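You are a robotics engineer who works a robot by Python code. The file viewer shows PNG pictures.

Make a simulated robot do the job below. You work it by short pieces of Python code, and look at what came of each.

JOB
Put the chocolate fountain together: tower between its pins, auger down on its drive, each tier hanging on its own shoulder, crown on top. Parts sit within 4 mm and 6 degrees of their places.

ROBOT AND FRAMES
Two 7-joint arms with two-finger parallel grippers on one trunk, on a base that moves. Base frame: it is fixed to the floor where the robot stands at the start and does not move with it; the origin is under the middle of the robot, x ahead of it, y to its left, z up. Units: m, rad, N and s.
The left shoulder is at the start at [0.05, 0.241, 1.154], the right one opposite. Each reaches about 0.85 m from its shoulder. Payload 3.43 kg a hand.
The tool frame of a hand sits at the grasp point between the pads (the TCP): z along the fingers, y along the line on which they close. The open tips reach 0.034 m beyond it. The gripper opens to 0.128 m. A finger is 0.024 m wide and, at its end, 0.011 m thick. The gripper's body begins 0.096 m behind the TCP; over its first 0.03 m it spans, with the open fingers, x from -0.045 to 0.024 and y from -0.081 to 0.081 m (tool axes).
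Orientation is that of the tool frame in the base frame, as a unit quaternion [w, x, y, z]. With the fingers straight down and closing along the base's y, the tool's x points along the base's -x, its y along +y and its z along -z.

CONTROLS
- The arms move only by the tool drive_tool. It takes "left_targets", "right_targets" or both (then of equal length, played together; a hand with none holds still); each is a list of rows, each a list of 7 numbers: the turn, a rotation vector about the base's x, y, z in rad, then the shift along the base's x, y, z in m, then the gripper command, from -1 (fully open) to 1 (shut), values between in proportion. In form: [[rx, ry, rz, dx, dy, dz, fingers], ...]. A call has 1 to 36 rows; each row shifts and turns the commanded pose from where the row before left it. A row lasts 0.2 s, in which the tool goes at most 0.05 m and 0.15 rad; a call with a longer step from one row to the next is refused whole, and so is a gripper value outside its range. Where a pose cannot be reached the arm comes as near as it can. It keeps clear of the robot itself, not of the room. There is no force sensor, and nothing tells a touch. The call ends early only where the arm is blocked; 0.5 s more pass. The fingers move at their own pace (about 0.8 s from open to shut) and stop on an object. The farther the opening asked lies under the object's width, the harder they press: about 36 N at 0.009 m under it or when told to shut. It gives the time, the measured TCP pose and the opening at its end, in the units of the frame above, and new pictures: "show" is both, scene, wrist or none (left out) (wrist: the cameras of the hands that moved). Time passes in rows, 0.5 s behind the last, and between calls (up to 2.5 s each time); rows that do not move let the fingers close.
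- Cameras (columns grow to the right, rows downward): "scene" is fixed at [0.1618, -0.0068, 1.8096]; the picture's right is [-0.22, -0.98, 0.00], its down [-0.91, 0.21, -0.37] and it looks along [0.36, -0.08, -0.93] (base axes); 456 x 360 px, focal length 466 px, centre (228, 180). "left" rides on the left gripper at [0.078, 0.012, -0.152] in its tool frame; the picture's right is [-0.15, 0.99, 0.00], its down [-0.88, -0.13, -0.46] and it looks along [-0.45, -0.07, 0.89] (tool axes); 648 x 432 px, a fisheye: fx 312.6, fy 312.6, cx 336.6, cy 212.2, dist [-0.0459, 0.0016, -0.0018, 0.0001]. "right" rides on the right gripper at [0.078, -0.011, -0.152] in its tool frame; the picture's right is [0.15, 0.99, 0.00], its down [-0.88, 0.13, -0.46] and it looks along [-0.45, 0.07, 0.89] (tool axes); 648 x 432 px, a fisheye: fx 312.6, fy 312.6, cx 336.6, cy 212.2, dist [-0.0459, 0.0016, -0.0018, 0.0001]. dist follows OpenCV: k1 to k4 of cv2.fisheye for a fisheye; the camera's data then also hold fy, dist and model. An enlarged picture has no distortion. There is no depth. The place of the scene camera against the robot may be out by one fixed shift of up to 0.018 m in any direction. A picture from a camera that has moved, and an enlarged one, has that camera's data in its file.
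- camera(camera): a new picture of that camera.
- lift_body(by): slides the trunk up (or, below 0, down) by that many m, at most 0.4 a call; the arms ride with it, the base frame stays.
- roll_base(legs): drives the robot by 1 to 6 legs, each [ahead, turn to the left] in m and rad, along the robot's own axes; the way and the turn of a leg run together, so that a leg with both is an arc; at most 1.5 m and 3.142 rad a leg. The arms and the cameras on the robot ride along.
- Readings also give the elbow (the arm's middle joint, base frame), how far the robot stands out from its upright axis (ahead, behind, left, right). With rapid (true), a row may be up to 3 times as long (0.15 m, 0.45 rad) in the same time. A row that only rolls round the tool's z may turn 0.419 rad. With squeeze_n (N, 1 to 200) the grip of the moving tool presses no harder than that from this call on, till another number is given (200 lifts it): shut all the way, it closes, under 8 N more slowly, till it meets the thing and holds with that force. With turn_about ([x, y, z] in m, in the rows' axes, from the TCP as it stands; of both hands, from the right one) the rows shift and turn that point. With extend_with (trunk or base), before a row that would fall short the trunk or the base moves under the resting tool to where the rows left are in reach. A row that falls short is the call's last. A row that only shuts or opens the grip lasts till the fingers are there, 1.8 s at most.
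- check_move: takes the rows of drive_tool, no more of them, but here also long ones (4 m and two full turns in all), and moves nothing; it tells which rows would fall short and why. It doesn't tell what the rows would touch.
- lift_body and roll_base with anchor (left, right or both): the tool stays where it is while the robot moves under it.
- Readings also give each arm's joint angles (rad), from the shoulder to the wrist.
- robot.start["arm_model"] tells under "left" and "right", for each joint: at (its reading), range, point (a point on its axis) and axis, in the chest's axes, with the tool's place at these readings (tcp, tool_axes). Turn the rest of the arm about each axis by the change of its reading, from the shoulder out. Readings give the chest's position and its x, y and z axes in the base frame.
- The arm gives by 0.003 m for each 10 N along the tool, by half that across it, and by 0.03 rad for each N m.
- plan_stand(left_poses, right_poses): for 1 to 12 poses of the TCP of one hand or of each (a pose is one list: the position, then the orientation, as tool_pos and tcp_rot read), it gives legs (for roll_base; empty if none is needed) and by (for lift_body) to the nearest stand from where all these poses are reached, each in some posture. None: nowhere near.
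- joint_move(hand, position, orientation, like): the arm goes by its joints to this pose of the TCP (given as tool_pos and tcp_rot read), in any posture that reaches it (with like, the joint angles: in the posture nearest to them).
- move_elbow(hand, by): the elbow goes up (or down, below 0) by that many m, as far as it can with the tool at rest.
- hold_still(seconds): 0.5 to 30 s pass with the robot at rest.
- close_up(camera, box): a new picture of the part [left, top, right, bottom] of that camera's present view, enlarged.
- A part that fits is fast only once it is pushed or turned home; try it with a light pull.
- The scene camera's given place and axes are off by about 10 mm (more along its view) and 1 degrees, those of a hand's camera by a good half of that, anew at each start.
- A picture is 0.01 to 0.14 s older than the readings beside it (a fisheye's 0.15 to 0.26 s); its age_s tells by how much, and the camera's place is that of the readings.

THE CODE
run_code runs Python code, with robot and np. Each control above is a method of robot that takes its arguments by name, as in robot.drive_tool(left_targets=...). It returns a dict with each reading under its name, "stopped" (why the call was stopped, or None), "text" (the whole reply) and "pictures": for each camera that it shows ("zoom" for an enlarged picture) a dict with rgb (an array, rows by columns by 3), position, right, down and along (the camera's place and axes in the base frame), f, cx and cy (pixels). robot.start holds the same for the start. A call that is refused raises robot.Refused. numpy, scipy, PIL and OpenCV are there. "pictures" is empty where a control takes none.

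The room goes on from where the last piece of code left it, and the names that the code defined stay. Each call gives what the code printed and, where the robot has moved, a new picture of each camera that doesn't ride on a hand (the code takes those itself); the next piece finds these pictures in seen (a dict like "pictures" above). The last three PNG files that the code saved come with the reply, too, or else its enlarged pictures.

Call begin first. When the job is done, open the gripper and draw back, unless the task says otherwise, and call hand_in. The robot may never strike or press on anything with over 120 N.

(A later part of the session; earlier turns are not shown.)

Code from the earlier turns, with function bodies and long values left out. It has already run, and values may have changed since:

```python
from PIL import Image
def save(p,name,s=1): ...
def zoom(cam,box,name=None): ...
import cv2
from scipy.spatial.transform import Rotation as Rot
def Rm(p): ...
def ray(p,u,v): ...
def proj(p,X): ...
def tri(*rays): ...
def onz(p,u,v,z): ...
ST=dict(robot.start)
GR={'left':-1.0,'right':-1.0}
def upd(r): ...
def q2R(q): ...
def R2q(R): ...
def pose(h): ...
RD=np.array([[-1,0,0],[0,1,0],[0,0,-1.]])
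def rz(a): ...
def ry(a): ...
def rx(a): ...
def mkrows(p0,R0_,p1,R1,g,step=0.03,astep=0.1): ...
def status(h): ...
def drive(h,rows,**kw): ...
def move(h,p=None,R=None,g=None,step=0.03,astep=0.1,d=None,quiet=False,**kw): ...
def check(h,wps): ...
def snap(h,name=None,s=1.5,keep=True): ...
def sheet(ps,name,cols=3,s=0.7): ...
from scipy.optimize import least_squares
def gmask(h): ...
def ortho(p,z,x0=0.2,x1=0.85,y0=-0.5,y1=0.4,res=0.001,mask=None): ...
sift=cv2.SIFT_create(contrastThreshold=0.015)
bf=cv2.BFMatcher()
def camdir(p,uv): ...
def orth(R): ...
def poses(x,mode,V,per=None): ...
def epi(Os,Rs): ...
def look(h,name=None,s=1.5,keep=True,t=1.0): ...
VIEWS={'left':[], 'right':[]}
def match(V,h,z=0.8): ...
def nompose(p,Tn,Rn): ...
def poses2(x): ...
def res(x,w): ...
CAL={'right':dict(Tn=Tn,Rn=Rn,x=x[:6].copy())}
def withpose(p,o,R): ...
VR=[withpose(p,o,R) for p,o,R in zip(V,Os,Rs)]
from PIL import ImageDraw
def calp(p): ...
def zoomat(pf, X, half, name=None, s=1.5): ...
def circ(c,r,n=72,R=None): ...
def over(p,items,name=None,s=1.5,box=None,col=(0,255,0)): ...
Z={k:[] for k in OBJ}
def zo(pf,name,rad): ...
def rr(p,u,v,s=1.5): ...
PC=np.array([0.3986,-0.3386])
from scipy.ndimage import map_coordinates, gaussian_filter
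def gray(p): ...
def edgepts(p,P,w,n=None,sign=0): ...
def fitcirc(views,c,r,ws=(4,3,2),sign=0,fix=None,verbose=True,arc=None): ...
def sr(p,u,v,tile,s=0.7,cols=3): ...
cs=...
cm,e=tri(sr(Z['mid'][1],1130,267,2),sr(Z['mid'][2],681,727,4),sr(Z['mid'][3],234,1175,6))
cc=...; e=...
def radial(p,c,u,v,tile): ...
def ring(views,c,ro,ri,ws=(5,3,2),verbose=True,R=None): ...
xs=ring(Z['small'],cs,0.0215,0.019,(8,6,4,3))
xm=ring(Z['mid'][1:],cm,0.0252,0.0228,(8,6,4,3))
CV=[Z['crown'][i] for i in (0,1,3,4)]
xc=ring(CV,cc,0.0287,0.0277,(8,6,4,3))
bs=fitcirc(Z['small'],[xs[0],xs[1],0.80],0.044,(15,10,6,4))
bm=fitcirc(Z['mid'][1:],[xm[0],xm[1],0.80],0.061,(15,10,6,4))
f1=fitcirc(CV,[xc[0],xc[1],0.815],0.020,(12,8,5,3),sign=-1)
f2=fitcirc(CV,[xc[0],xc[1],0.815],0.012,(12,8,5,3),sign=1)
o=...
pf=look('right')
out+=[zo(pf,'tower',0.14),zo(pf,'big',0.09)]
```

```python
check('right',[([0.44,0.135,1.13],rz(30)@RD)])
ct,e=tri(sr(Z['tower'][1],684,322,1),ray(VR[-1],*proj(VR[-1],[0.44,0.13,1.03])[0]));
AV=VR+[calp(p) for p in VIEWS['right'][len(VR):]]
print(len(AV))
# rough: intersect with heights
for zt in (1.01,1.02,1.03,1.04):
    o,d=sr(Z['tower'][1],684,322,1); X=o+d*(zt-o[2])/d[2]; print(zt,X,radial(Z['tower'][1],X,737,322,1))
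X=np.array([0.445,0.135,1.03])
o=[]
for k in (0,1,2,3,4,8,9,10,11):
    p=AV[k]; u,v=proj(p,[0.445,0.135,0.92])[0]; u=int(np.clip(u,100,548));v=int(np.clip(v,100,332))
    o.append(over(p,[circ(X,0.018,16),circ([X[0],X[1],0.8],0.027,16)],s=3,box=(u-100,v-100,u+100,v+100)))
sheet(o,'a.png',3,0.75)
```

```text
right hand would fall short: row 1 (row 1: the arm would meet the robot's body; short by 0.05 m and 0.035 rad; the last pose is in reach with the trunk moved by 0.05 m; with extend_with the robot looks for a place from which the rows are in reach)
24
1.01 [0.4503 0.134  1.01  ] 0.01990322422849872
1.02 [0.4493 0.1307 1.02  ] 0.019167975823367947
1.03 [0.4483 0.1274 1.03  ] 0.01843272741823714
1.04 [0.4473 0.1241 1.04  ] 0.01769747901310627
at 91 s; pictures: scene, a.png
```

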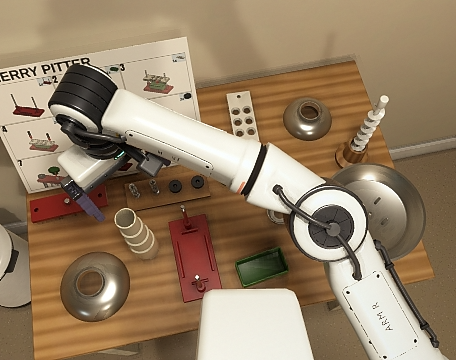

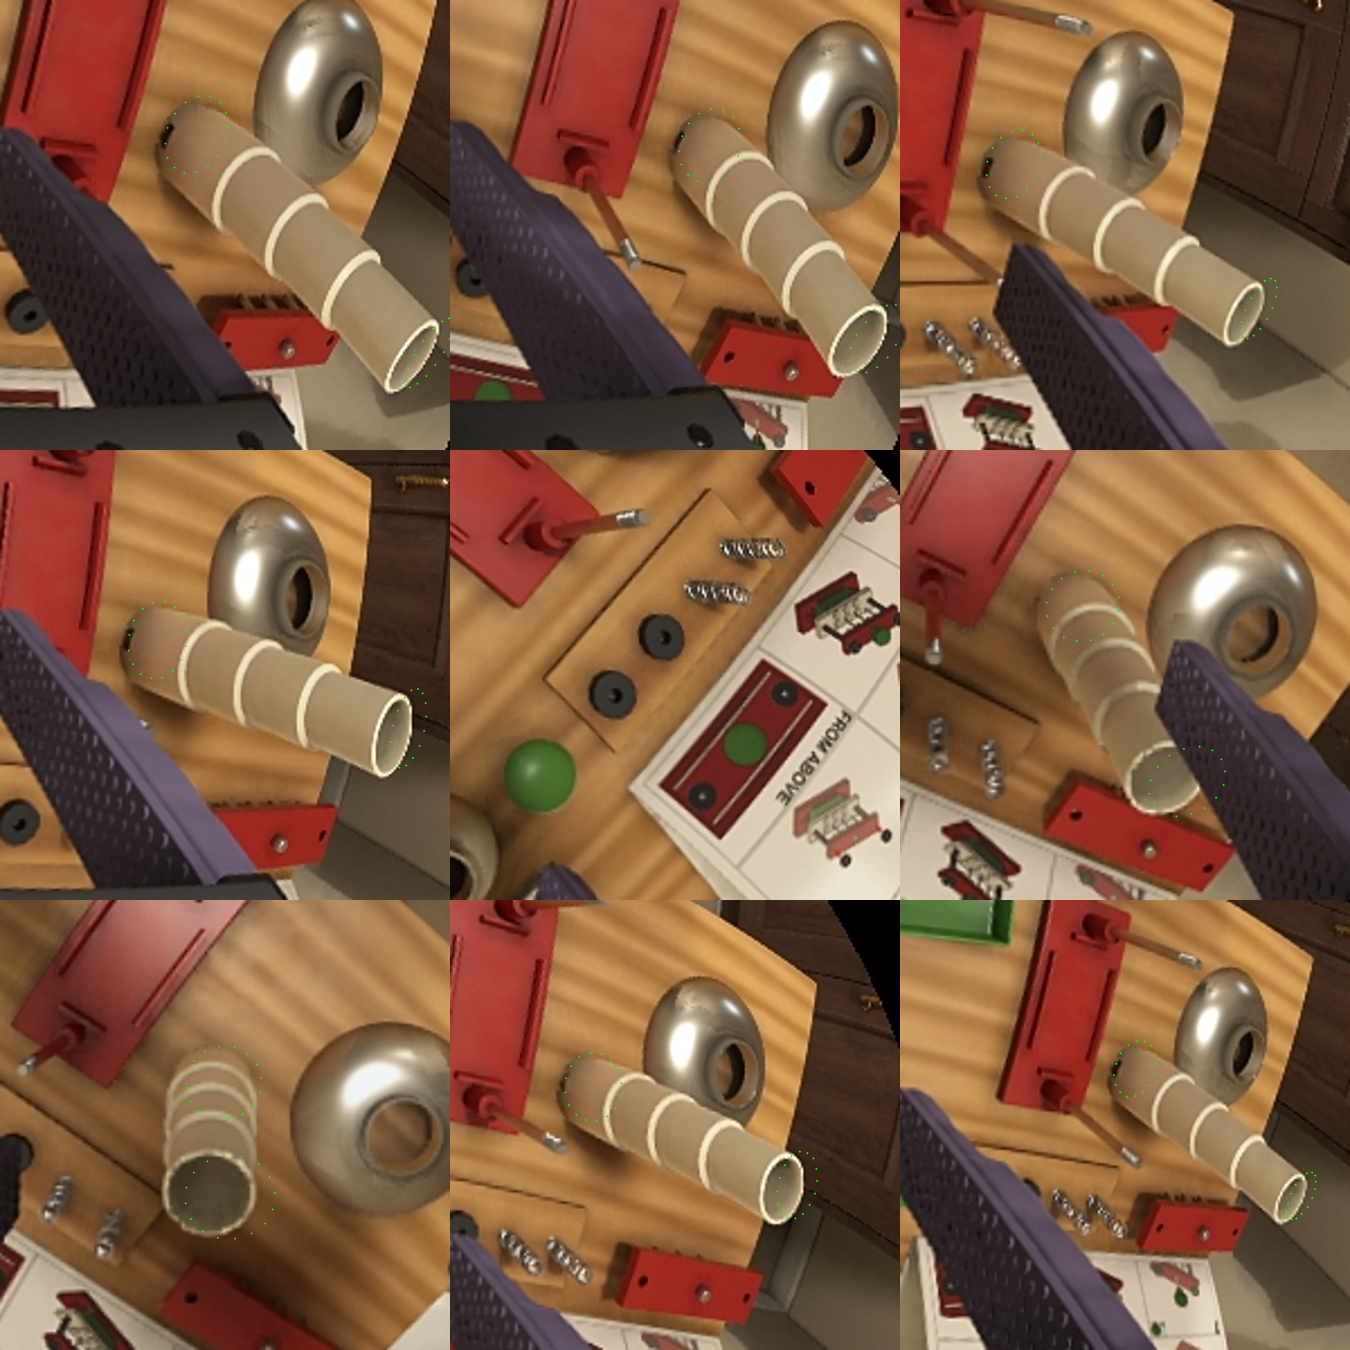

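```python
def tilepix(k,tile,u,v):
    p=AV[k]; a,b=proj(p,[0.445,0.135,0.92])[0]; a=int(np.clip(a,100,548));b=int(np.clip(b,100,332))
    return ray(p,a-100+(u-(tile%3)*450+0.5)/2.25-0.5,b-100+(v-(tile//3)*450+0.5)/2.25-0.5)
ct,e=tri(tilepix(0,0,412,356),tilepix(1,1,858,341),tilepix(2,2,1243,313),tilepix(3,3,393,735),tilepix(9,6,209,1192),tilepix(10,7,782,1188),sr(Z['tower'][1],684,322,1));print(ct,e)
TV=[AV[k] for k in (0,1,2,3,9,10,11)]+Z['tower'][1:3]
xt=fitcirc(TV,ct,0.0185,(2.5,2,2),sign=-1)
xti=fitcirc(TV,xt[:3],0.016,(2.5,2,2),sign=1)
cb,e=tri(tilepix(0,0,354,110),tilepix(1,1,868,137),tilepix(3,3,308,598),tilepix(9,6,402,1134),tilepix(10,7,737,1072),sr(Z['big'][0],1111,268,2));print(cb,e,radial(Z['big'][0],cb,1166,262,2),radial(Z['big'][0],cb,1161,262,2))
# profile scan of tower: brightness along near side
import matplotlib; matplotlib.use('Agg'); import matplotlib.pyplot as plt
def sideview(p,c,zs,w=0.04,res=0.00025):
    n=np.array(p['position'])[:2]-c[:2]; n/=np.linalg.norm(n); t=np.array([-n[1],n[0]])
    ss=np.arange(-w,w,res); zz=np.arange(zs[1],zs[0],-res); S,ZZ=np.meshgrid(ss,zz)
    P=np.stack([c[0]+S*t[0],c[1]+S*t[1],ZZ],-1); uv=proj(p,P.reshape(-1,3)).astype(np.float32).reshape(*S.shape,2)
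    return cv2.remap(np.asarray(p['rgb']).astype(np.uint8),uv[...,0],uv[...,1],cv2.INTER_CUBIC)
def sideplot(ps,c,zs,name,w=0.04):
    fig,ax=plt.subplots(1,len(ps),figsize=(14,10),squeeze=False)
    for a,p in zip(ax[0],ps):
        a.imshow(sideview(p,np.array(c),zs,w),extent=[-w*1000,w*1000,zs[0],zs[1]],aspect=1000); a.set_yticks(np.arange(zs[0],zs[1],0.01)); a.axvline(0,c='g',lw=0.5); a.grid(alpha=0.25)
    plt.tight_layout(); plt.savefig(name,dpi=95); plt.close()
sideplot([AV[0],AV[2],AV[3],Z['tower'][0]],xt,(0.77,1.06),'a.png')
```

```text
[0.4499 0.1284 1.0242] [0.0002, 0.001, 0.0004, 0.0003, 0.0003, 0.0001, 0.0013]
circle [0.4502 0.1286 1.0244 0.0194] med 0.33 n [120, 120, 120, 120, 119, 120, 120, 51, 69]
circle [0.4503 0.1289 1.024  0.0159] med 0.49 n [120, 120, 120, 120, 120, 120, 120, 67, 70]
[0.3896 0.2499 0.8396] [0.003, 0.0027, 0.0014, 0.0033, 0.0002, 0.0024] 0.02888289335007966 0.026393416694490246
Traceback (most recent call last):
  File "code21", line 11, in <module>
    import matplotlib; matplotlib.use('Agg'); import matplotlib.pyplot as plt
    ^^^^^^^^^^^^^^^^^
ModuleNotFoundError: No module named 'matplotlib'
at 91 s; pictures: none, as the robot has not moved
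```

```python
def sideview(p,c,zs,w=0.04,res=0.00025):
    n=np.array(p['position'])[:2]-c[:2]; n/=np.linalg.norm(n); t=np.array([-n[1],n[0]])
    ss=np.arange(-w,w,res); zz=np.arange(zs[1],zs[0],-res); S,ZZ=np.meshgrid(ss,zz)
    P=np.stack([c[0]+S*t[0],c[1]+S*t[1],ZZ],-1); uv=proj(p,P.reshape(-1,3)).astype(np.float32).reshape(*S.shape,2)
    return cv2.remap(np.asarray(p['rgb']).astype(np.uint8),uv[...,0],uv[...,1],cv2.INTER_CUBIC)
def sideplot(ps,c,zs,name,w=0.04,res=0.00025):
    ims=[]
    for p in ps:
        im=Image.fromarray(sideview(p,np.array(c),zs,w,res)); d=ImageDraw.Draw(im)
        for zv in np.arange(np.ceil(zs[0]*100)/100,zs[1],0.01):
            v=(zs[1]-zv)/res; d.line([0,v,12,v],fill=(0,255,0)); d.line([im.width-12,v,im.width,v],fill=(0,255,0)); d.text((14,v-5),'%.2f'%zv,fill=(0,255,255))
            for sv in np.arange(-np.floor(w*100)/100,w,0.01):
                u=(sv+w)/res; d.ellipse([u-1,v-1,u+1,v+1],fill=(255,0,0) if abs(sv)<1e-6 else (0,255,0))
        ims.append(np.array(im))
    Image.fromarray(np.concatenate(ims,1)).save(name)
sideplot([AV[0],AV[2],AV[3],Z['tower'][0]],xt,(0.77,1.06),'a.png')
```

```text
at 91 s; pictures: a.png
```

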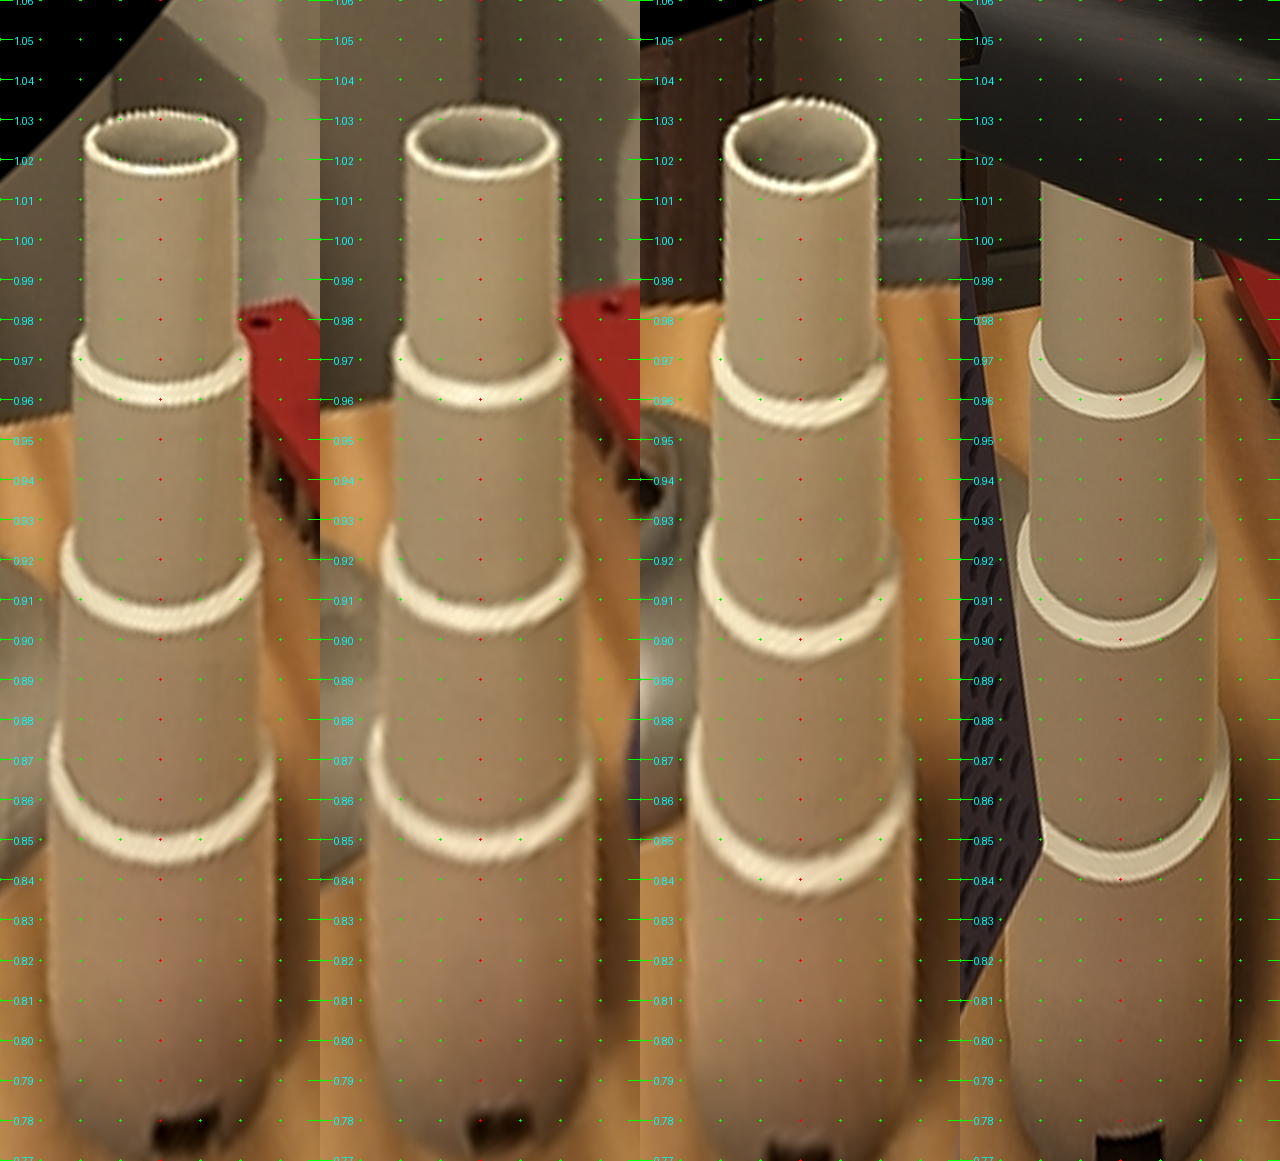

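```python
AM=robot.start['arm_model']
def fk(h,q,zc=1.1537,full=False):
    m=AM[h]; R=np.eye(3); t=np.zeros(3); pts=[];axs=[]
    for i in range(7):
        a=np.array(m['axis'][i]);a=a/np.linalg.norm(a);p=np.array(m['point'][i]); pts.append(R@p+t); axs.append(R@a)
        Ri=Rot.from_rotvec(a*(q[i]-m['at'][i])).as_matrix(); t=R@(p-Ri@p)+t; R=R@Ri
    off=np.array([-0.0009,0.0005,zc]); P=R@np.array(m['tcp'])+t+off; RR=R@orth(np.array(m['tool_axes']).T)
    return (P,RR,np.array(pts)+off,np.array(axs)) if full else (P,RR)
print(fk('right',ST['right_joint angles'],ST['chest position'][2]),pose('right'),ST['chest position'])
def ik(h,p,R,q0,zc=1.1537,it=60,wm=0.02):
    lo,hi=np.array(AM[h]['range']).T; q=np.array(q0,float); mid=(lo+hi)/2
    for i in range(it):
        P,RR,pts,axs=fk(h,q,zc,True); e=np.concatenate([p-P,0.3*Rot.from_matrix(R@RR.T).as_rotvec()])
        Jm=np.concatenate([np.cross(axs,P-pts).T,0.3*axs.T]); Jp=Jm.T@np.linalg.inv(Jm@Jm.T+1e-4*np.eye(6))
        m=np.minimum(q-lo,hi-q); g=np.sign(mid-q)*np.exp(-m/0.25)*(0.3 if i<it-10 else 0)
        dq=Jp@e+(np.eye(7)-Jp@Jm)@g; dq*=min(1,0.3/max(abs(dq).max(),1e-9)); q=np.clip(q+dq,lo,hi)
    P,RR,pts,axs=fk(h,q,zc,True)
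    return q,np.linalg.norm(p-P)+0.3*Rot.from_matrix(R@RR.T).magnitude(),np.minimum(q-lo,hi-q).min(),pts[3]
def Rg(yaw,pitch,top=True): return rz(yaw)@ry(-pitch)@(rz(180) if top else np.eye(3))@RD
def best(h,p,R,zc):
    bs=None
    for q7 in (-2,0,2):
        for q0 in ([1.9,0.8,-1.5,1.8,-1.1,1.5,q7],[0.8,0.6,-0.6,1.8,-0.5,0.5,q7]):
            q,e,m,el=ik(h,np.array(p),R,q0,zc,40)
            if e<0.002 and (bs is None or m>bs[1]): bs=(q,m,el)
    return bs
import time; t0=time.time()
for zc in (1.23,):
  for pitch in (0,30,60):
    for yaw in (-45,0,45,90):
        s_=''
        for z_ in (1.0,1.22,1.38):
            b=best('right',[0.3986,-0.3386,z_],Rg(yaw,pitch),zc); s_+=' | '+('none' if b is None else '%.2f %s'%(b[1],np.round(b[0],1)))
        print(pitch,yaw,s_)
print(time.time()-t0)
```

```text
(array([0.4748, 0.0979, 1.1292]), array([[-0.8483, -0.5295, -0.0021],
       [-0.5295,  0.8483,  0.004 ],
       [-0.0003,  0.0046, -1.    ]])) (array([0.4748, 0.0982, 1.1293]), array([[-0.8476, -0.5306, -0.003 ],
       [-0.5306,  0.8476,  0.0033],
       [ 0.0008,  0.0044, -1.    ]])) [-0.0004, -0.0003, 1.1522]
0 -45  | 0.49 [ 1.8  1.2 -1.8  2.  -1.5  1.5  1.5] | 0.14 [ 2.5  1.  -2.   1.7 -1.1  1.9  1.4] | none
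0 0  | 0.49 [ 1.8  1.2 -1.8  2.  -1.5  1.5  0.7] | 0.14 [ 2.5  1.  -2.   1.7 -1.1  1.9  0.7] | none
0 45  | 0.49 [ 1.8  1.2 -1.8  2.  -1.5  1.5 -0. ] | 0.14 [ 2.5  1.  -2.   1.7 -1.1  1.9 -0.1] | none
0 90  | 0.49 [ 1.8  1.2 -1.8  2.  -1.5  1.5 -0.8] | 0.14 [ 2.5  1.  -2.   1.7 -1.1  1.9 -0.9] | none
30 -45  | 0.15 [ 1.5  1.2 -1.6  2.4 -2.1  1.7  1.9] | 0.17 [ 2.5  1.1 -2.   2.1 -1.5  1.8  1.7] | 0.03 [ 2.8  0.8 -2.   1.6 -1.3  2.   1.4]
30 0  | 0.09 [ 0.9  1.6 -1.   2.4 -2.1  1.2  1. ] | 0.30 [ 2.2  1.4 -1.5  2.2 -1.5  1.7  0.8] | 0.11 [ 2.6  1.1 -1.7  1.7 -1.2  1.9  0.7]
30 45  | 0.35 [ 0.7  1.7 -0.8  2.2 -1.4  0.9 -0.3] | 0.39 [ 2.1  1.5 -1.4  1.9 -1.1  1.6 -0.2] | 0.13 [ 2.6  1.1 -1.6  1.5 -1.   1.9 -0.2]
30 90  | 0.68 [ 1.6  1.4 -1.6  1.8 -1.1  1.3 -1.3] | 0.22 [ 2.2  1.3 -1.7  1.6 -0.9  1.8 -1. ] | none
60 -45  | 0.04 [ 1.8  0.8 -2.4  2.5 -2.6  1.9  2.5] | 0.03 [ 2.6  0.9 -2.1  2.5 -1.9  1.9  2.1] | 0.05 [ 2.8  0.8 -2.   2.1 -1.7  2.   1.6]
60 0  | none | none | 0.34 [ 2.3  1.4 -1.2  2.2 -1.6  1.7  0.8]
60 45  | 0.41 [ 0.6  1.9 -1.2  2.1 -0.   0.4 -1.9] | 0.40 [ 1.   2.  -0.8  2.1 -0.6  0.8 -0.8] | 0.56 [ 2.1  1.5 -1.2  1.8 -1.   1.4 -0.2]
60 90  | 0.65 [ 1.3  1.4 -1.6  1.5 -0.5  1.4 -1.8] | 0.35 [ 1.8  1.4 -1.5  1.5 -0.5  1.7 -1.3] | 0.11 [ 2.2  1.2 -1.6  1.1 -0.4  1.9 -1. ]
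7.315322160720825
at 91 s; pictures: none, as the robot has not moved
```

```python
def PS(h,ps):
    r=robot.plan_stand(**{h+'_poses':[[*map(float,p),*R2q(R)] for p,R in ps]}); return r['text'].replace('\n',' ')
for yaw in (-90,-70,-50):
    for pitch in (50,65):
        print('left pan',yaw,pitch,PS('left',[([*PC,z_],Rg(yaw,pitch)) for z_ in (0.99,1.1,1.22)]))
for yaw in (50,70,90):
    for pitch in (50,65):
        print('right big',yaw,pitch,PS('right',[([0.39,0.25,z_],Rg(yaw,pitch)) for z_ in (0.86,1.0)]))
print('right tower',PS('right',[([0.45,0.129,z_],Rg(0,0)) for z_ in (1.01,1.1,1.18)]))
print('right tower',PS('right',[([0.45,0.129,z_],Rg(60,30)) for z_ in (1.01,1.1,1.18)]))
# pan rim
xr=fitcirc([AV[k] for k in (0,2,3,11,12,13,14,15)],[*PC,0.95],0.12,(12,8,5,3,2))
o=[over(AV[k],[circ(xr[:3],xr[3])],s=1) for k in (0,2,11,12)]; sheet(o,'a.png',2,1)
```

```text
left pan -90 50 legs: [[0.0, -1.571], [0.15, 0.0], [0.0, 1.047]] by: 0.0
left pan -90 65 legs: [[0.0, -1.107], [0.1677, 0.0], [0.0, 0.845]] by: 0.0
left pan -70 50 legs: [[0.0, -1.571], [0.3, 0.0], [0.0, 1.571]] by: 0.0
left pan -70 65 legs: [[0.0, -1.571], [0.15, 0.0], [0.0, 1.309]] by: 0.0
left pan -50 50 legs: [[0.0, -1.571], [0.3, 0.0], [0.0, 1.571]] by: 0.0
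left pan -50 65 legs: [[0.0, -1.571], [0.3, 0.0], [0.0, 1.571]] by: 0.0
right big 50 50 legs: [] by: 0.0
right big 50 65 legs: [] by: 0.0
right big 70 50 legs: [] by: 0.0
right big 70 65 legs: [] by: 0.0
right big 90 50 legs: [] by: 0.0
right big 90 65 legs: [] by: 0.0
right tower legs: [[0.0, 0.785], [0.1061, 0.0], [0.0, -0.524]] by: 0.0
right tower legs: [] by: 0.0
circle [ 0.4001 -0.3375  0.9555  0.1231] med 0.84 n [34, 16, 32, 35, 33, 37, 24, 18]
at 91 s; pictures: scene, a.png
```

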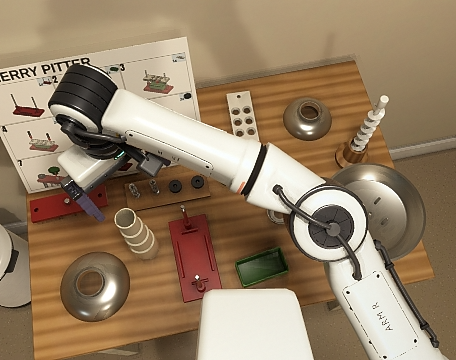

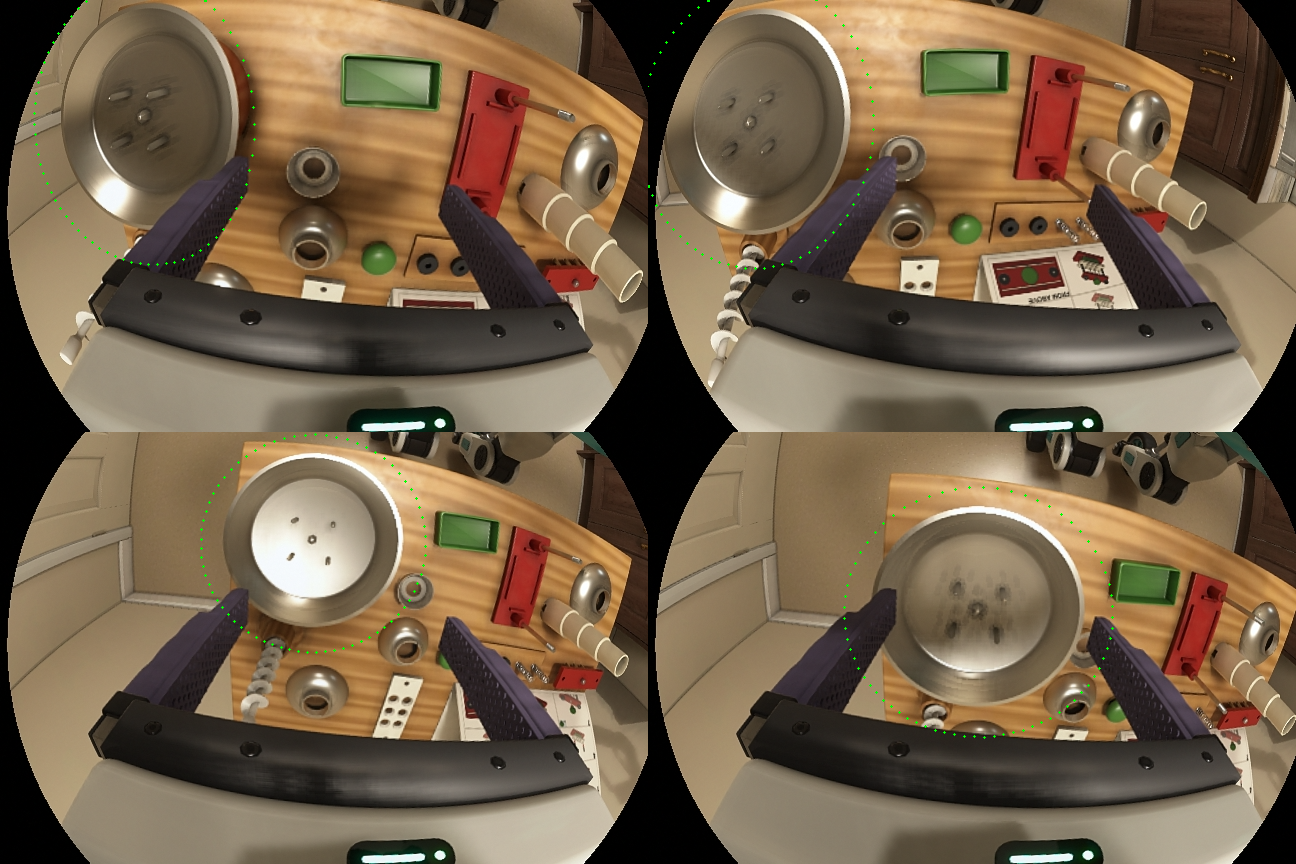

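```python
xr=fitcirc([AV[k] for k in (0,2,3,11,12,13,14,15)],[*PC,0.935],0.102,(10,8,5,3,2))
def s2(k,t,u,v): return ray(AV[k],u-(t%2)*648,v-(t//2)*432)
print('post near',tri(s2(0,0,571,116),s2(2,1,1126,86),s2(11,2,577,558),ray(Z['tower'][2],203/0.7,(477-453)/0.7)))
print('post far',tri(ray(Z['tower'][2],71/0.7,(670-453)/0.7),ray(Z['tower'][0],81/0.7,176/0.7),tilepix(3,3,140,724) if 0 else tilepix(1,1,633,262)))
ca,e=tri(sr(Z['aug'][1],218,786,3),sr(Z['aug'][2],743,1263,7),s2(0,0,68,352)); print('aug top',ca,e)
o=[over(AV[k],[circ(xr[:3],xr[3])],s=1) for k in (0,2,11,12)]; sheet(o,'a.png',2,1)
sideplot([Z['aug'][1],Z['aug'][2],AV[10],AV[7]],ca,(0.78,1.08),'b.png')
```

```text
circle [ 0.3982 -0.3396  0.926   0.1   ] med 0.29 n [90, 88, 87, 96, 100, 92, 112, 103]
post near (array([0.3341, 0.0265, 0.9434]), [0.0019, 0.0016, 0.0034, 0.0007])
post far (array([0.4763, 0.0293, 0.9479]), [0.0009, 0.0013, 0.0019])
aug top [ 0.5688 -0.3828  1.0558] [0.003, 0.002, 0.0013]
at 91 s; pictures: a.png, b.png
```

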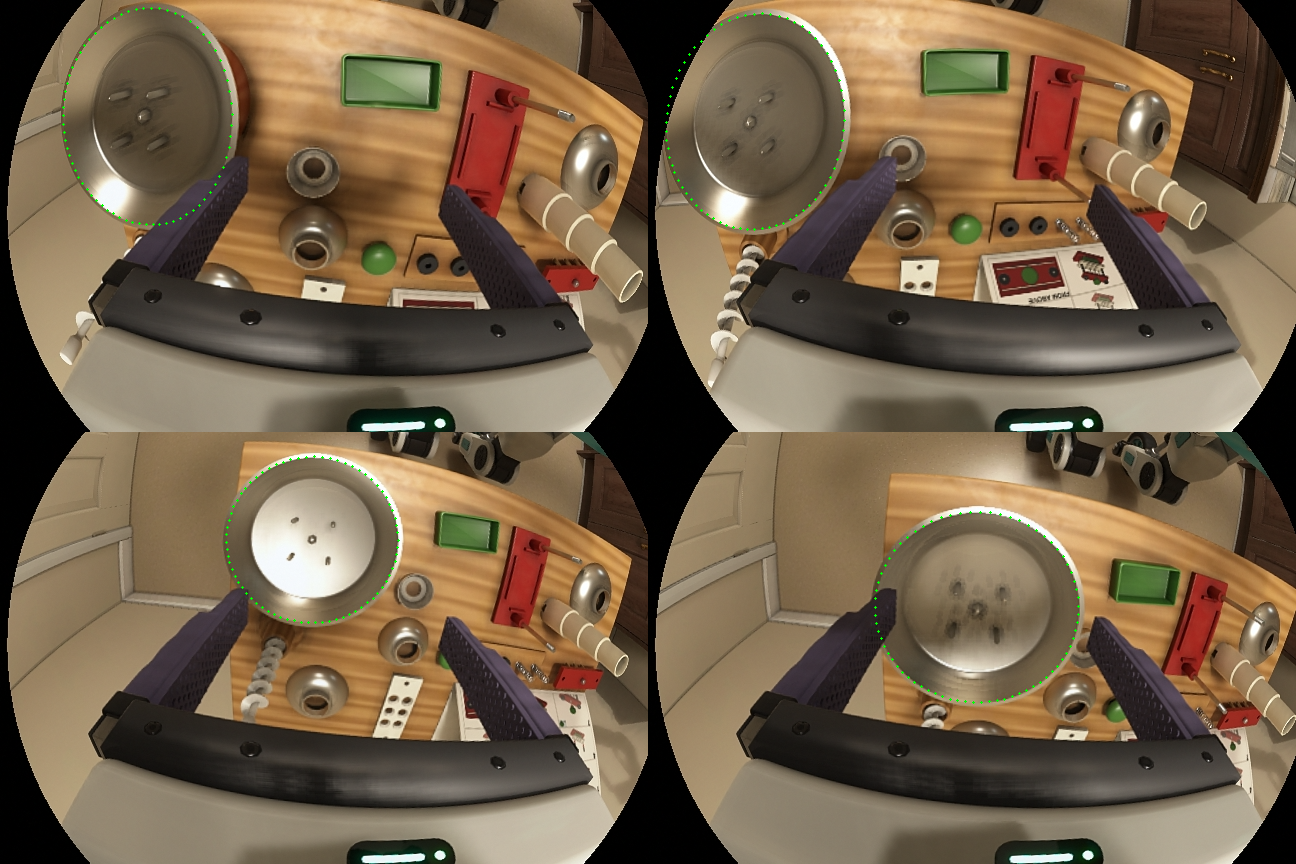

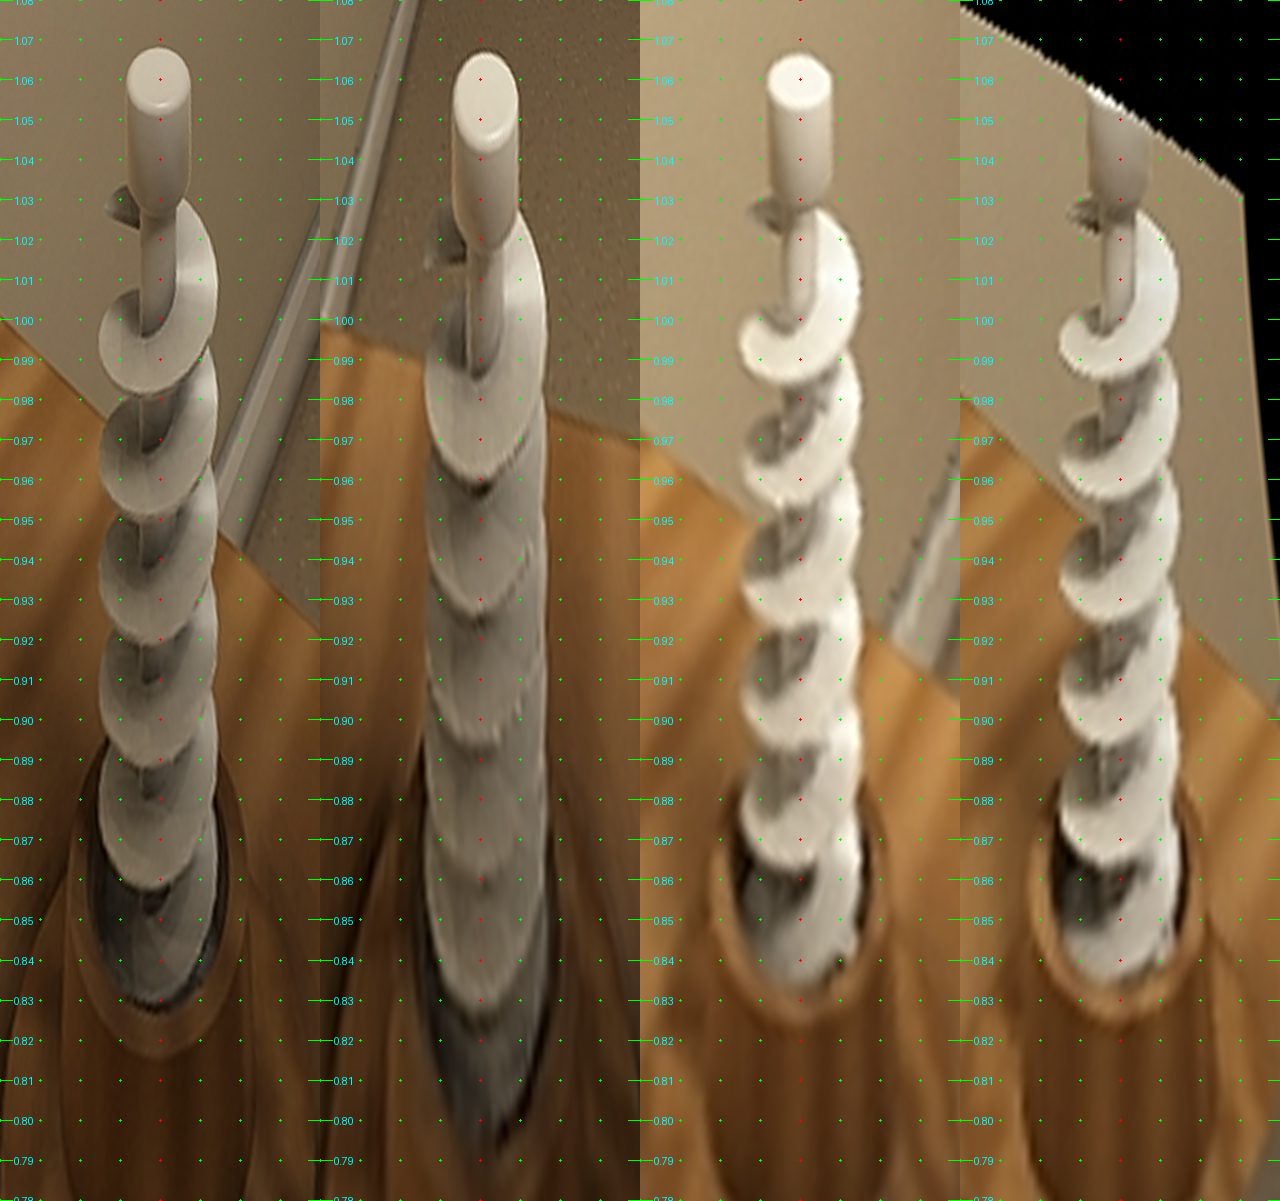

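```python
def move(h,p=None,R=None,g=None,step=0.03,astep=0.1,d=None,quiet=False,**kw):
    p0,R0_=pose(h)
    if d is not None: p=p0+np.array(d)
    if p is None: p=p0
    if R is None: R=R0_
    if g is not None: GR[h]=g
    r=drive(h,mkrows(p0,R0_,p,R,GR[h],step,astep),**kw)
    p1,R1=pose(h); e=np.linalg.norm(p1-p); a=Rot.from_matrix(R@R1.T).magnitude()
    if e>0.005 or a>0.03:
        print('SHORT',e,a,[l for l in r['text'].split('\n') if ':' not in l or 'short' in l])
        r['short']=True
    if not quiet: status(h)
    return r
move('right',[0.40,-0.15,1.14],RD)
move('right',[0.30,-0.36,1.10],RD); pr=look('right','c.png')
pl=look('left'); zl=robot.close_up(camera='left',box=[170,100,270,200])['pictures']['zoom']; save(zl,'a.png',1.3)
o=[ortho(AV[k],0.05,-0.4,0.7,-0.8,0.8,0.0025)[0] for k in (2,7,9,11,12)]+[ortho(calp(pr),0.05,-0.4,0.7,-0.8,0.8,0.0025)[0]]
sheet(o,'b.png',2,1)
```

```text
right t 93.3 pos [ 0.3995 -0.1517  1.1403] z [-0.002 -0.    -1.   ] y [-0.002  1.     0.   ] open 0.1281 q [ 2.295  0.627 -1.773  1.738 -0.958  1.709 -2.047] elb [0.2488, -0.406, 1.3218] stopped None
right t 95.4 pos [ 0.3003 -0.3584  1.1026] z [ 0.  0. -1.] y [-0.004  1.     0.   ] open 0.1281 q [ 2.365  1.396 -1.747  2.122 -1.11   2.002 -2.328] elb [0.1032, -0.543, 1.2038] stopped None
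at 97 s; pictures: scene, c.png, a.png, b.png
```

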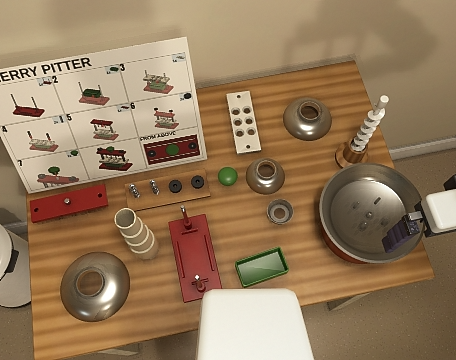

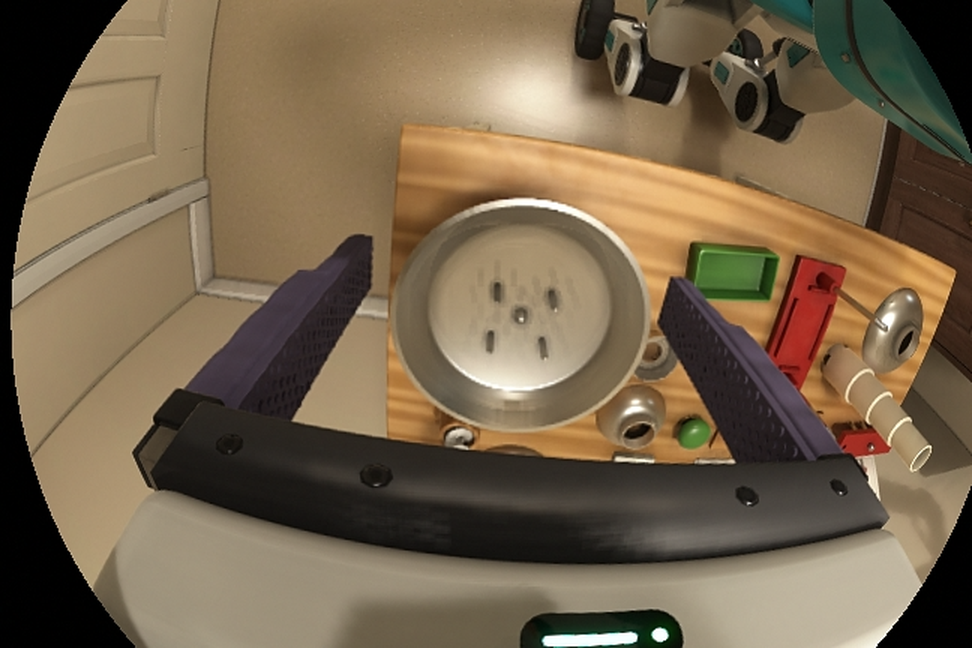

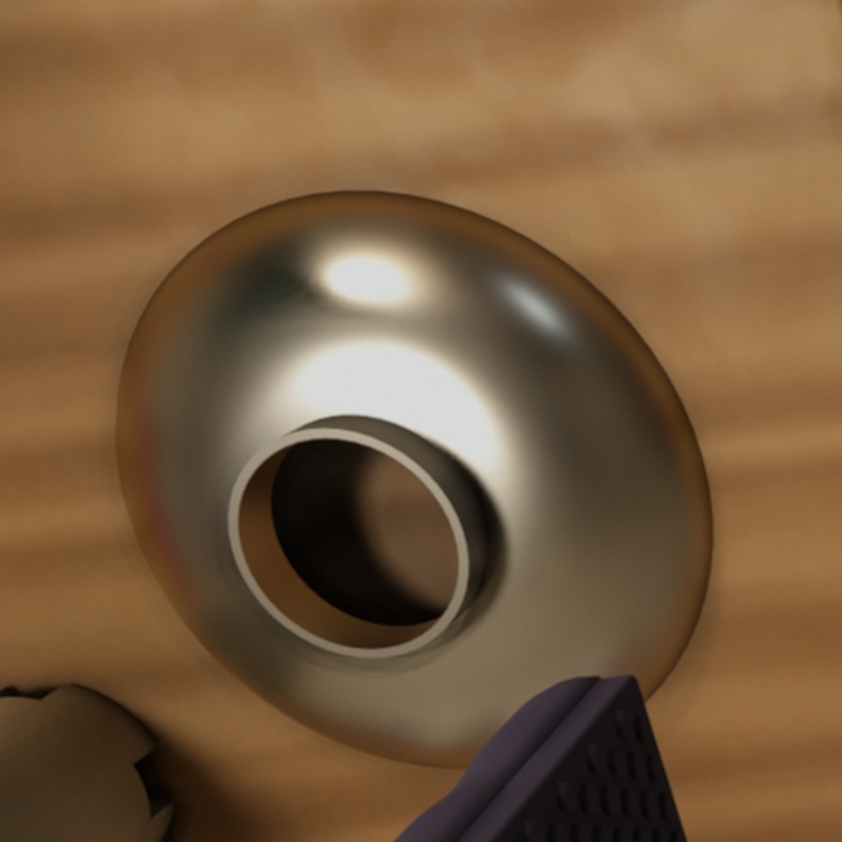

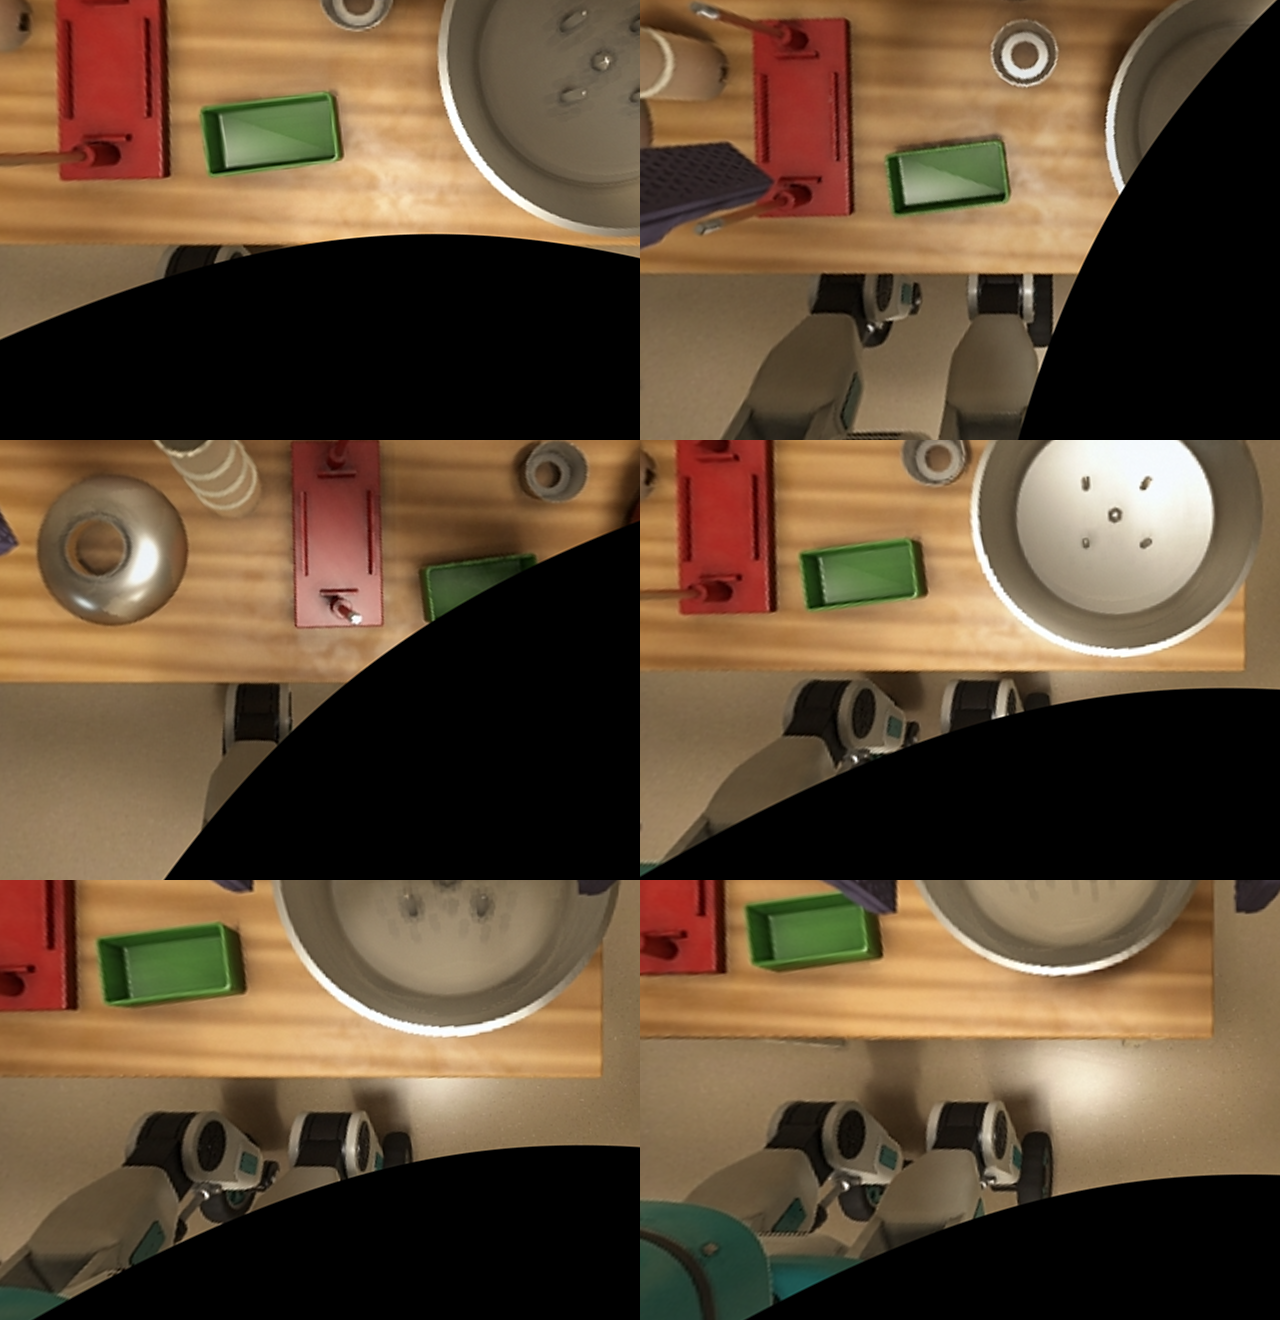

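```python
r=upd(robot.lift_body(by=0.07)); status('left'); status('right'); print(ST['chest position'],ST['trunk travel left (down, up)'])
VIEWS['left']=[]
P=[([0.42,0.33,1.15],RD),([0.46,0.25,1.14],rz(-40)@RD),([0.45,0.10,1.15],rz(-20)@ry(-10)@RD),([0.45,-0.02,1.13],RD),([0.45,0.0,1.14],rz(50)@ry(-10)@RD),([0.47,0.05,1.15],rx(-20)@RD),([0.50,0.15,1.15],rz(60)@RD),([0.46,0.20,1.15],rz(120)@RD),([0.46,0.20,1.15],rz(180)@RD)]
for p,R in P:
    r=move('left',p,R); look('left')
    if r['stopped'] or r.get('short'): break
sheet(VIEWS['left'],'a.png')
```

```text
left t 98.8 pos [0.3605 0.4787 1.2196] z [-0.006  0.006 -1.   ] y [0.008 1.    0.006] open 0.1279 q [ 2.831  1.251 -2.349  1.59  -1.229  2.014 -2.88 ] elb [0.0954, 0.5314, 1.3232] stopped None
right t 98.8 pos [ 0.3007 -0.3605  1.1717] z [-0.004 -0.002 -1.   ] y [-0.002  1.    -0.002] open 0.1281 q [ 2.412  1.389 -1.792  2.115 -1.101  2.002 -2.33 ] elb [0.1036, -0.542, 1.2743] stopped None
[-0.0008, -0.0005, 1.2213] [-0.395, 0.006]
left t 100.5 pos [0.419  0.3308 1.1491] z [-0.004 -0.    -1.   ] y [-0.002  1.     0.   ] open 0.1279 q [ 2.424  1.026 -2.142  1.784 -1.133  1.674 -2.484] elb [0.1736, 0.4984, 1.3454] stopped None
left t 103.4 pos [0.4608 0.2501 1.1414] z [-0.0007 -0.0019 -1.    ] y [ 0.6412  0.7674 -0.0019] open 0.1279 q [ 2.115  0.826 -1.827  1.672 -1.194  1.684 -3.018] elb [0.2464, 0.4586, 1.3321] stopped None
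left t 106.0 pos [0.4493 0.099  1.1488] z [ 0.1664 -0.0551 -0.9845] y [0.3361 0.9418 0.0041] open 0.1279 q [ 2.143  0.543 -1.772  1.784 -1.208  1.466 -2.29 ] elb [0.2826, 0.3842, 1.3687] stopped None
left t 108.4 pos [ 0.4488 -0.0192  1.1303] z [-0.002  0.004 -1.   ] y [-0.008  1.     0.004] open 0.1279 q [ 2.068  0.101 -1.787  1.363 -1.054  1.532 -1.937] elb [0.3243, 0.2533, 1.3697] stopped None
left t 111.6 pos [ 0.4512 -0.0005  1.141 ] z [ 0.1161  0.1331 -0.9843] y [-0.7646  0.6445 -0.003 ] open 0.1279 q [ 2.244  0.051 -1.955  1.433 -1.002  1.477 -1.072] elb [0.2985, 0.2378, 1.4138] stopped None
left t 115.0 pos [0.4716 0.0507 1.1498] z [-0.0036 -0.3466 -0.938 ] y [-0.0027  0.938  -0.3466] open 0.1279 q [ 2.018  0.524 -1.721  1.571 -1.002  1.347 -2.121] elb [0.3026, 0.3801, 1.3383] stopped None
left t 118.6 pos [0.4976 0.1478 1.1491] z [-0.001   0.0017 -1.    ] y [-0.8683  0.4961  0.0017] open 0.1279 q [ 2.194  0.459 -1.997  1.438 -1.012  1.541 -1.244] elb [0.2877, 0.3635, 1.3808] stopped None
left t 122.1 pos [0.461  0.1998 1.1508] z [-0.005  -0.0087 -0.9999] y [-0.8638 -0.5038  0.0087] open 0.1279 q [ 2.379  0.607 -2.189  1.641 -0.929  1.463 -0.251] elb [0.2423, 0.4047, 1.4065] stopped None
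left t 125.8 pos [0.4603 0.2024 1.1494] z [-0.     0.004 -1.   ] y [ 0.002 -1.    -0.004] open 0.1279 q [ 2.381  0.606 -2.189  1.653 -0.939  1.461  0.805] elb [0.2444, 0.4058, 1.4073] stopped None
at 127 s; pictures: scene, a.png
```

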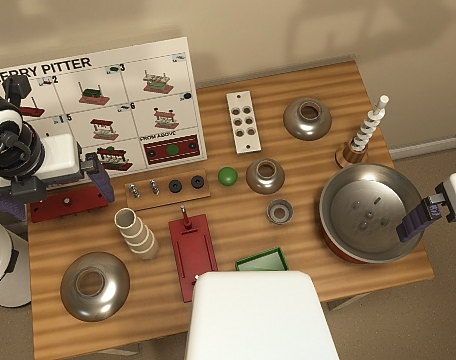

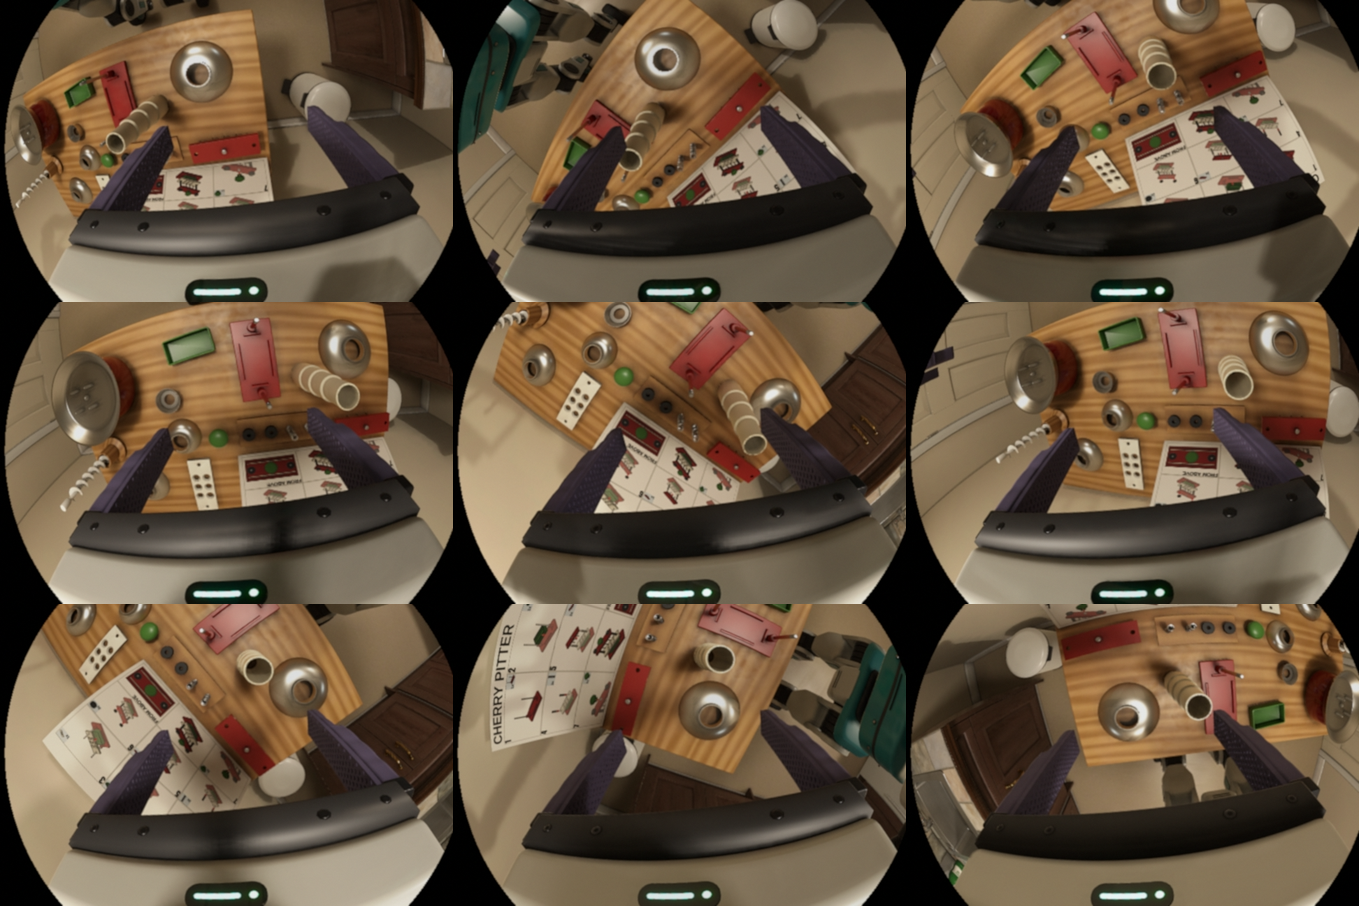

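```python
def feats(p,mk,z=0.8):
    im,m,uv=ortho(p,z,mask=mk); g=cv2.cvtColor(im,cv2.COLOR_RGB2GRAY); m=cv2.erode(m,np.ones((9,9),np.uint8))
    kp,de=sift.detectAndCompute(g,m); pts=np.array([k.pt for k in kp],np.float32)
    src=cv2.remap(uv,pts[:,0:1].copy(),pts[:,1:2].copy(),cv2.INTER_LINEAR)[:,0,:]
    return pts,de,src,np.array([k.size for k in kp])
VL=VIEWS['left']; FR=[feats(p,gmask('right')) for p in VR]; FL=[feats(p,gmask('left')) for p in VL]
ALL=VL+VR; FA=FL+FR; M2=[]
for i in range(len(VL)):
    for j in range(i+1,len(ALL)):
        for a,b in bf.knnMatch(FA[i][1],FA[j][1],k=2):
            if a.distance<0.7*b.distance and np.linalg.norm(FA[i][0][a.queryIdx]-FA[j][0][a.trainIdx])<40 and FA[i][3][a.queryIdx]<18:
                M2.append((i,j,FA[i][2][a.queryIdx],FA[j][2][a.trainIdx]))
print(len(M2))
I=np.array([m[0] for m in M2]);J=np.array([m[1] for m in M2]);DA=camdir(VL[0],np.array([m[2] for m in M2]));DB=camdir(VL[0],np.array([m[3] for m in M2]))
TnL=np.mean([p['tR'].T@(p['position']-p['tp']) for p in VL],0); RnL=orth(np.mean([p['tR'].T@Rm(p) for p in VL],0))
NP_=[nompose(p,TnL,RnL) for p in VL]; O0=np.array([a for a,b in NP_]);R0s=np.array([b for a,b in NP_])
OR_=np.array([p['position'] for p in VR]);RR_=np.array([Rm(p) for p in VR])
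def poses3(x):
    a,b=poses2(x); return np.concatenate([a,OR_]),np.concatenate([b,RR_])
def res3(x,w):
    e=epi(*poses3(x))*w; per=x[6:].reshape(-1,6)
    return np.concatenate([e,(per[:,:3]/np.radians(0.07)).ravel(),(per[:,3:]/0.0006).ravel(),x[:3]/np.radians(0.6),x[3:6]/0.005])
x=np.zeros(6+6*len(VL))
for sc in (3,2,1,0.5,0.5,0.5,0.5):
    e=epi(*poses3(x)); w=1/np.sqrt(1+(e/sc)**2)/0.7*(abs(e)<7*sc); so=least_squares(res3,x,args=(w,),x_scale=0.001); x=so.x
print(np.degrees(x[:3]),x[3:6],np.median(abs(epi(*poses3(x)))),TnL+RnL@x[3:6])
per=x[6:].reshape(-1,6); print(np.degrees(per[:,:3]).std(0),per[:,3:].std(0))
CAL['left']=dict(Tn=TnL,Rn=RnL,x=x[:6].copy())
VLc=[withpose(p,o,R) for p,o,R in zip(VL,*poses2(x))]
pl=VL[-1]; zb=zo(pl,'big',0.08); zt_=zo(pl,'tower',0.09)
xb=ring([zb,Z['big'][0],Z['big'][2]],[0.389,0.25,0.848],0.028,0.0258,(15,10,8,6,4,3))
bb=fitcirc([zb,Z['big'][0]],[xb[0],xb[1],0.803],0.072,(15,10,6,4))
sheet([over(p,[circ(xb[:3],xb[3]),circ(xb[:3],xb[4]),circ(bb[:3],bb[3])],s=1) for p in (zb,Z['big'][0])]+[over(zt_,[circ(xt[:3],0.019)],s=1)],'a.png',3,0.7)
```

```text
2500
[ 0.4335 -0.4849 -0.1213] [-0.0007  0.0071  0.0035] 0.20003466089022753 [ 0.0697  0.0099 -0.1517]
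[0.0362 0.027  0.0428] [0.0003 0.0002 0.0002]
ring [0.3909 0.2478 0.8468 0.0276 0.0254] med 0.24 575
circle [0.391  0.2477 0.8059 0.0743] med 0.24 n [120, 104]
at 127 s; pictures: a.png
```

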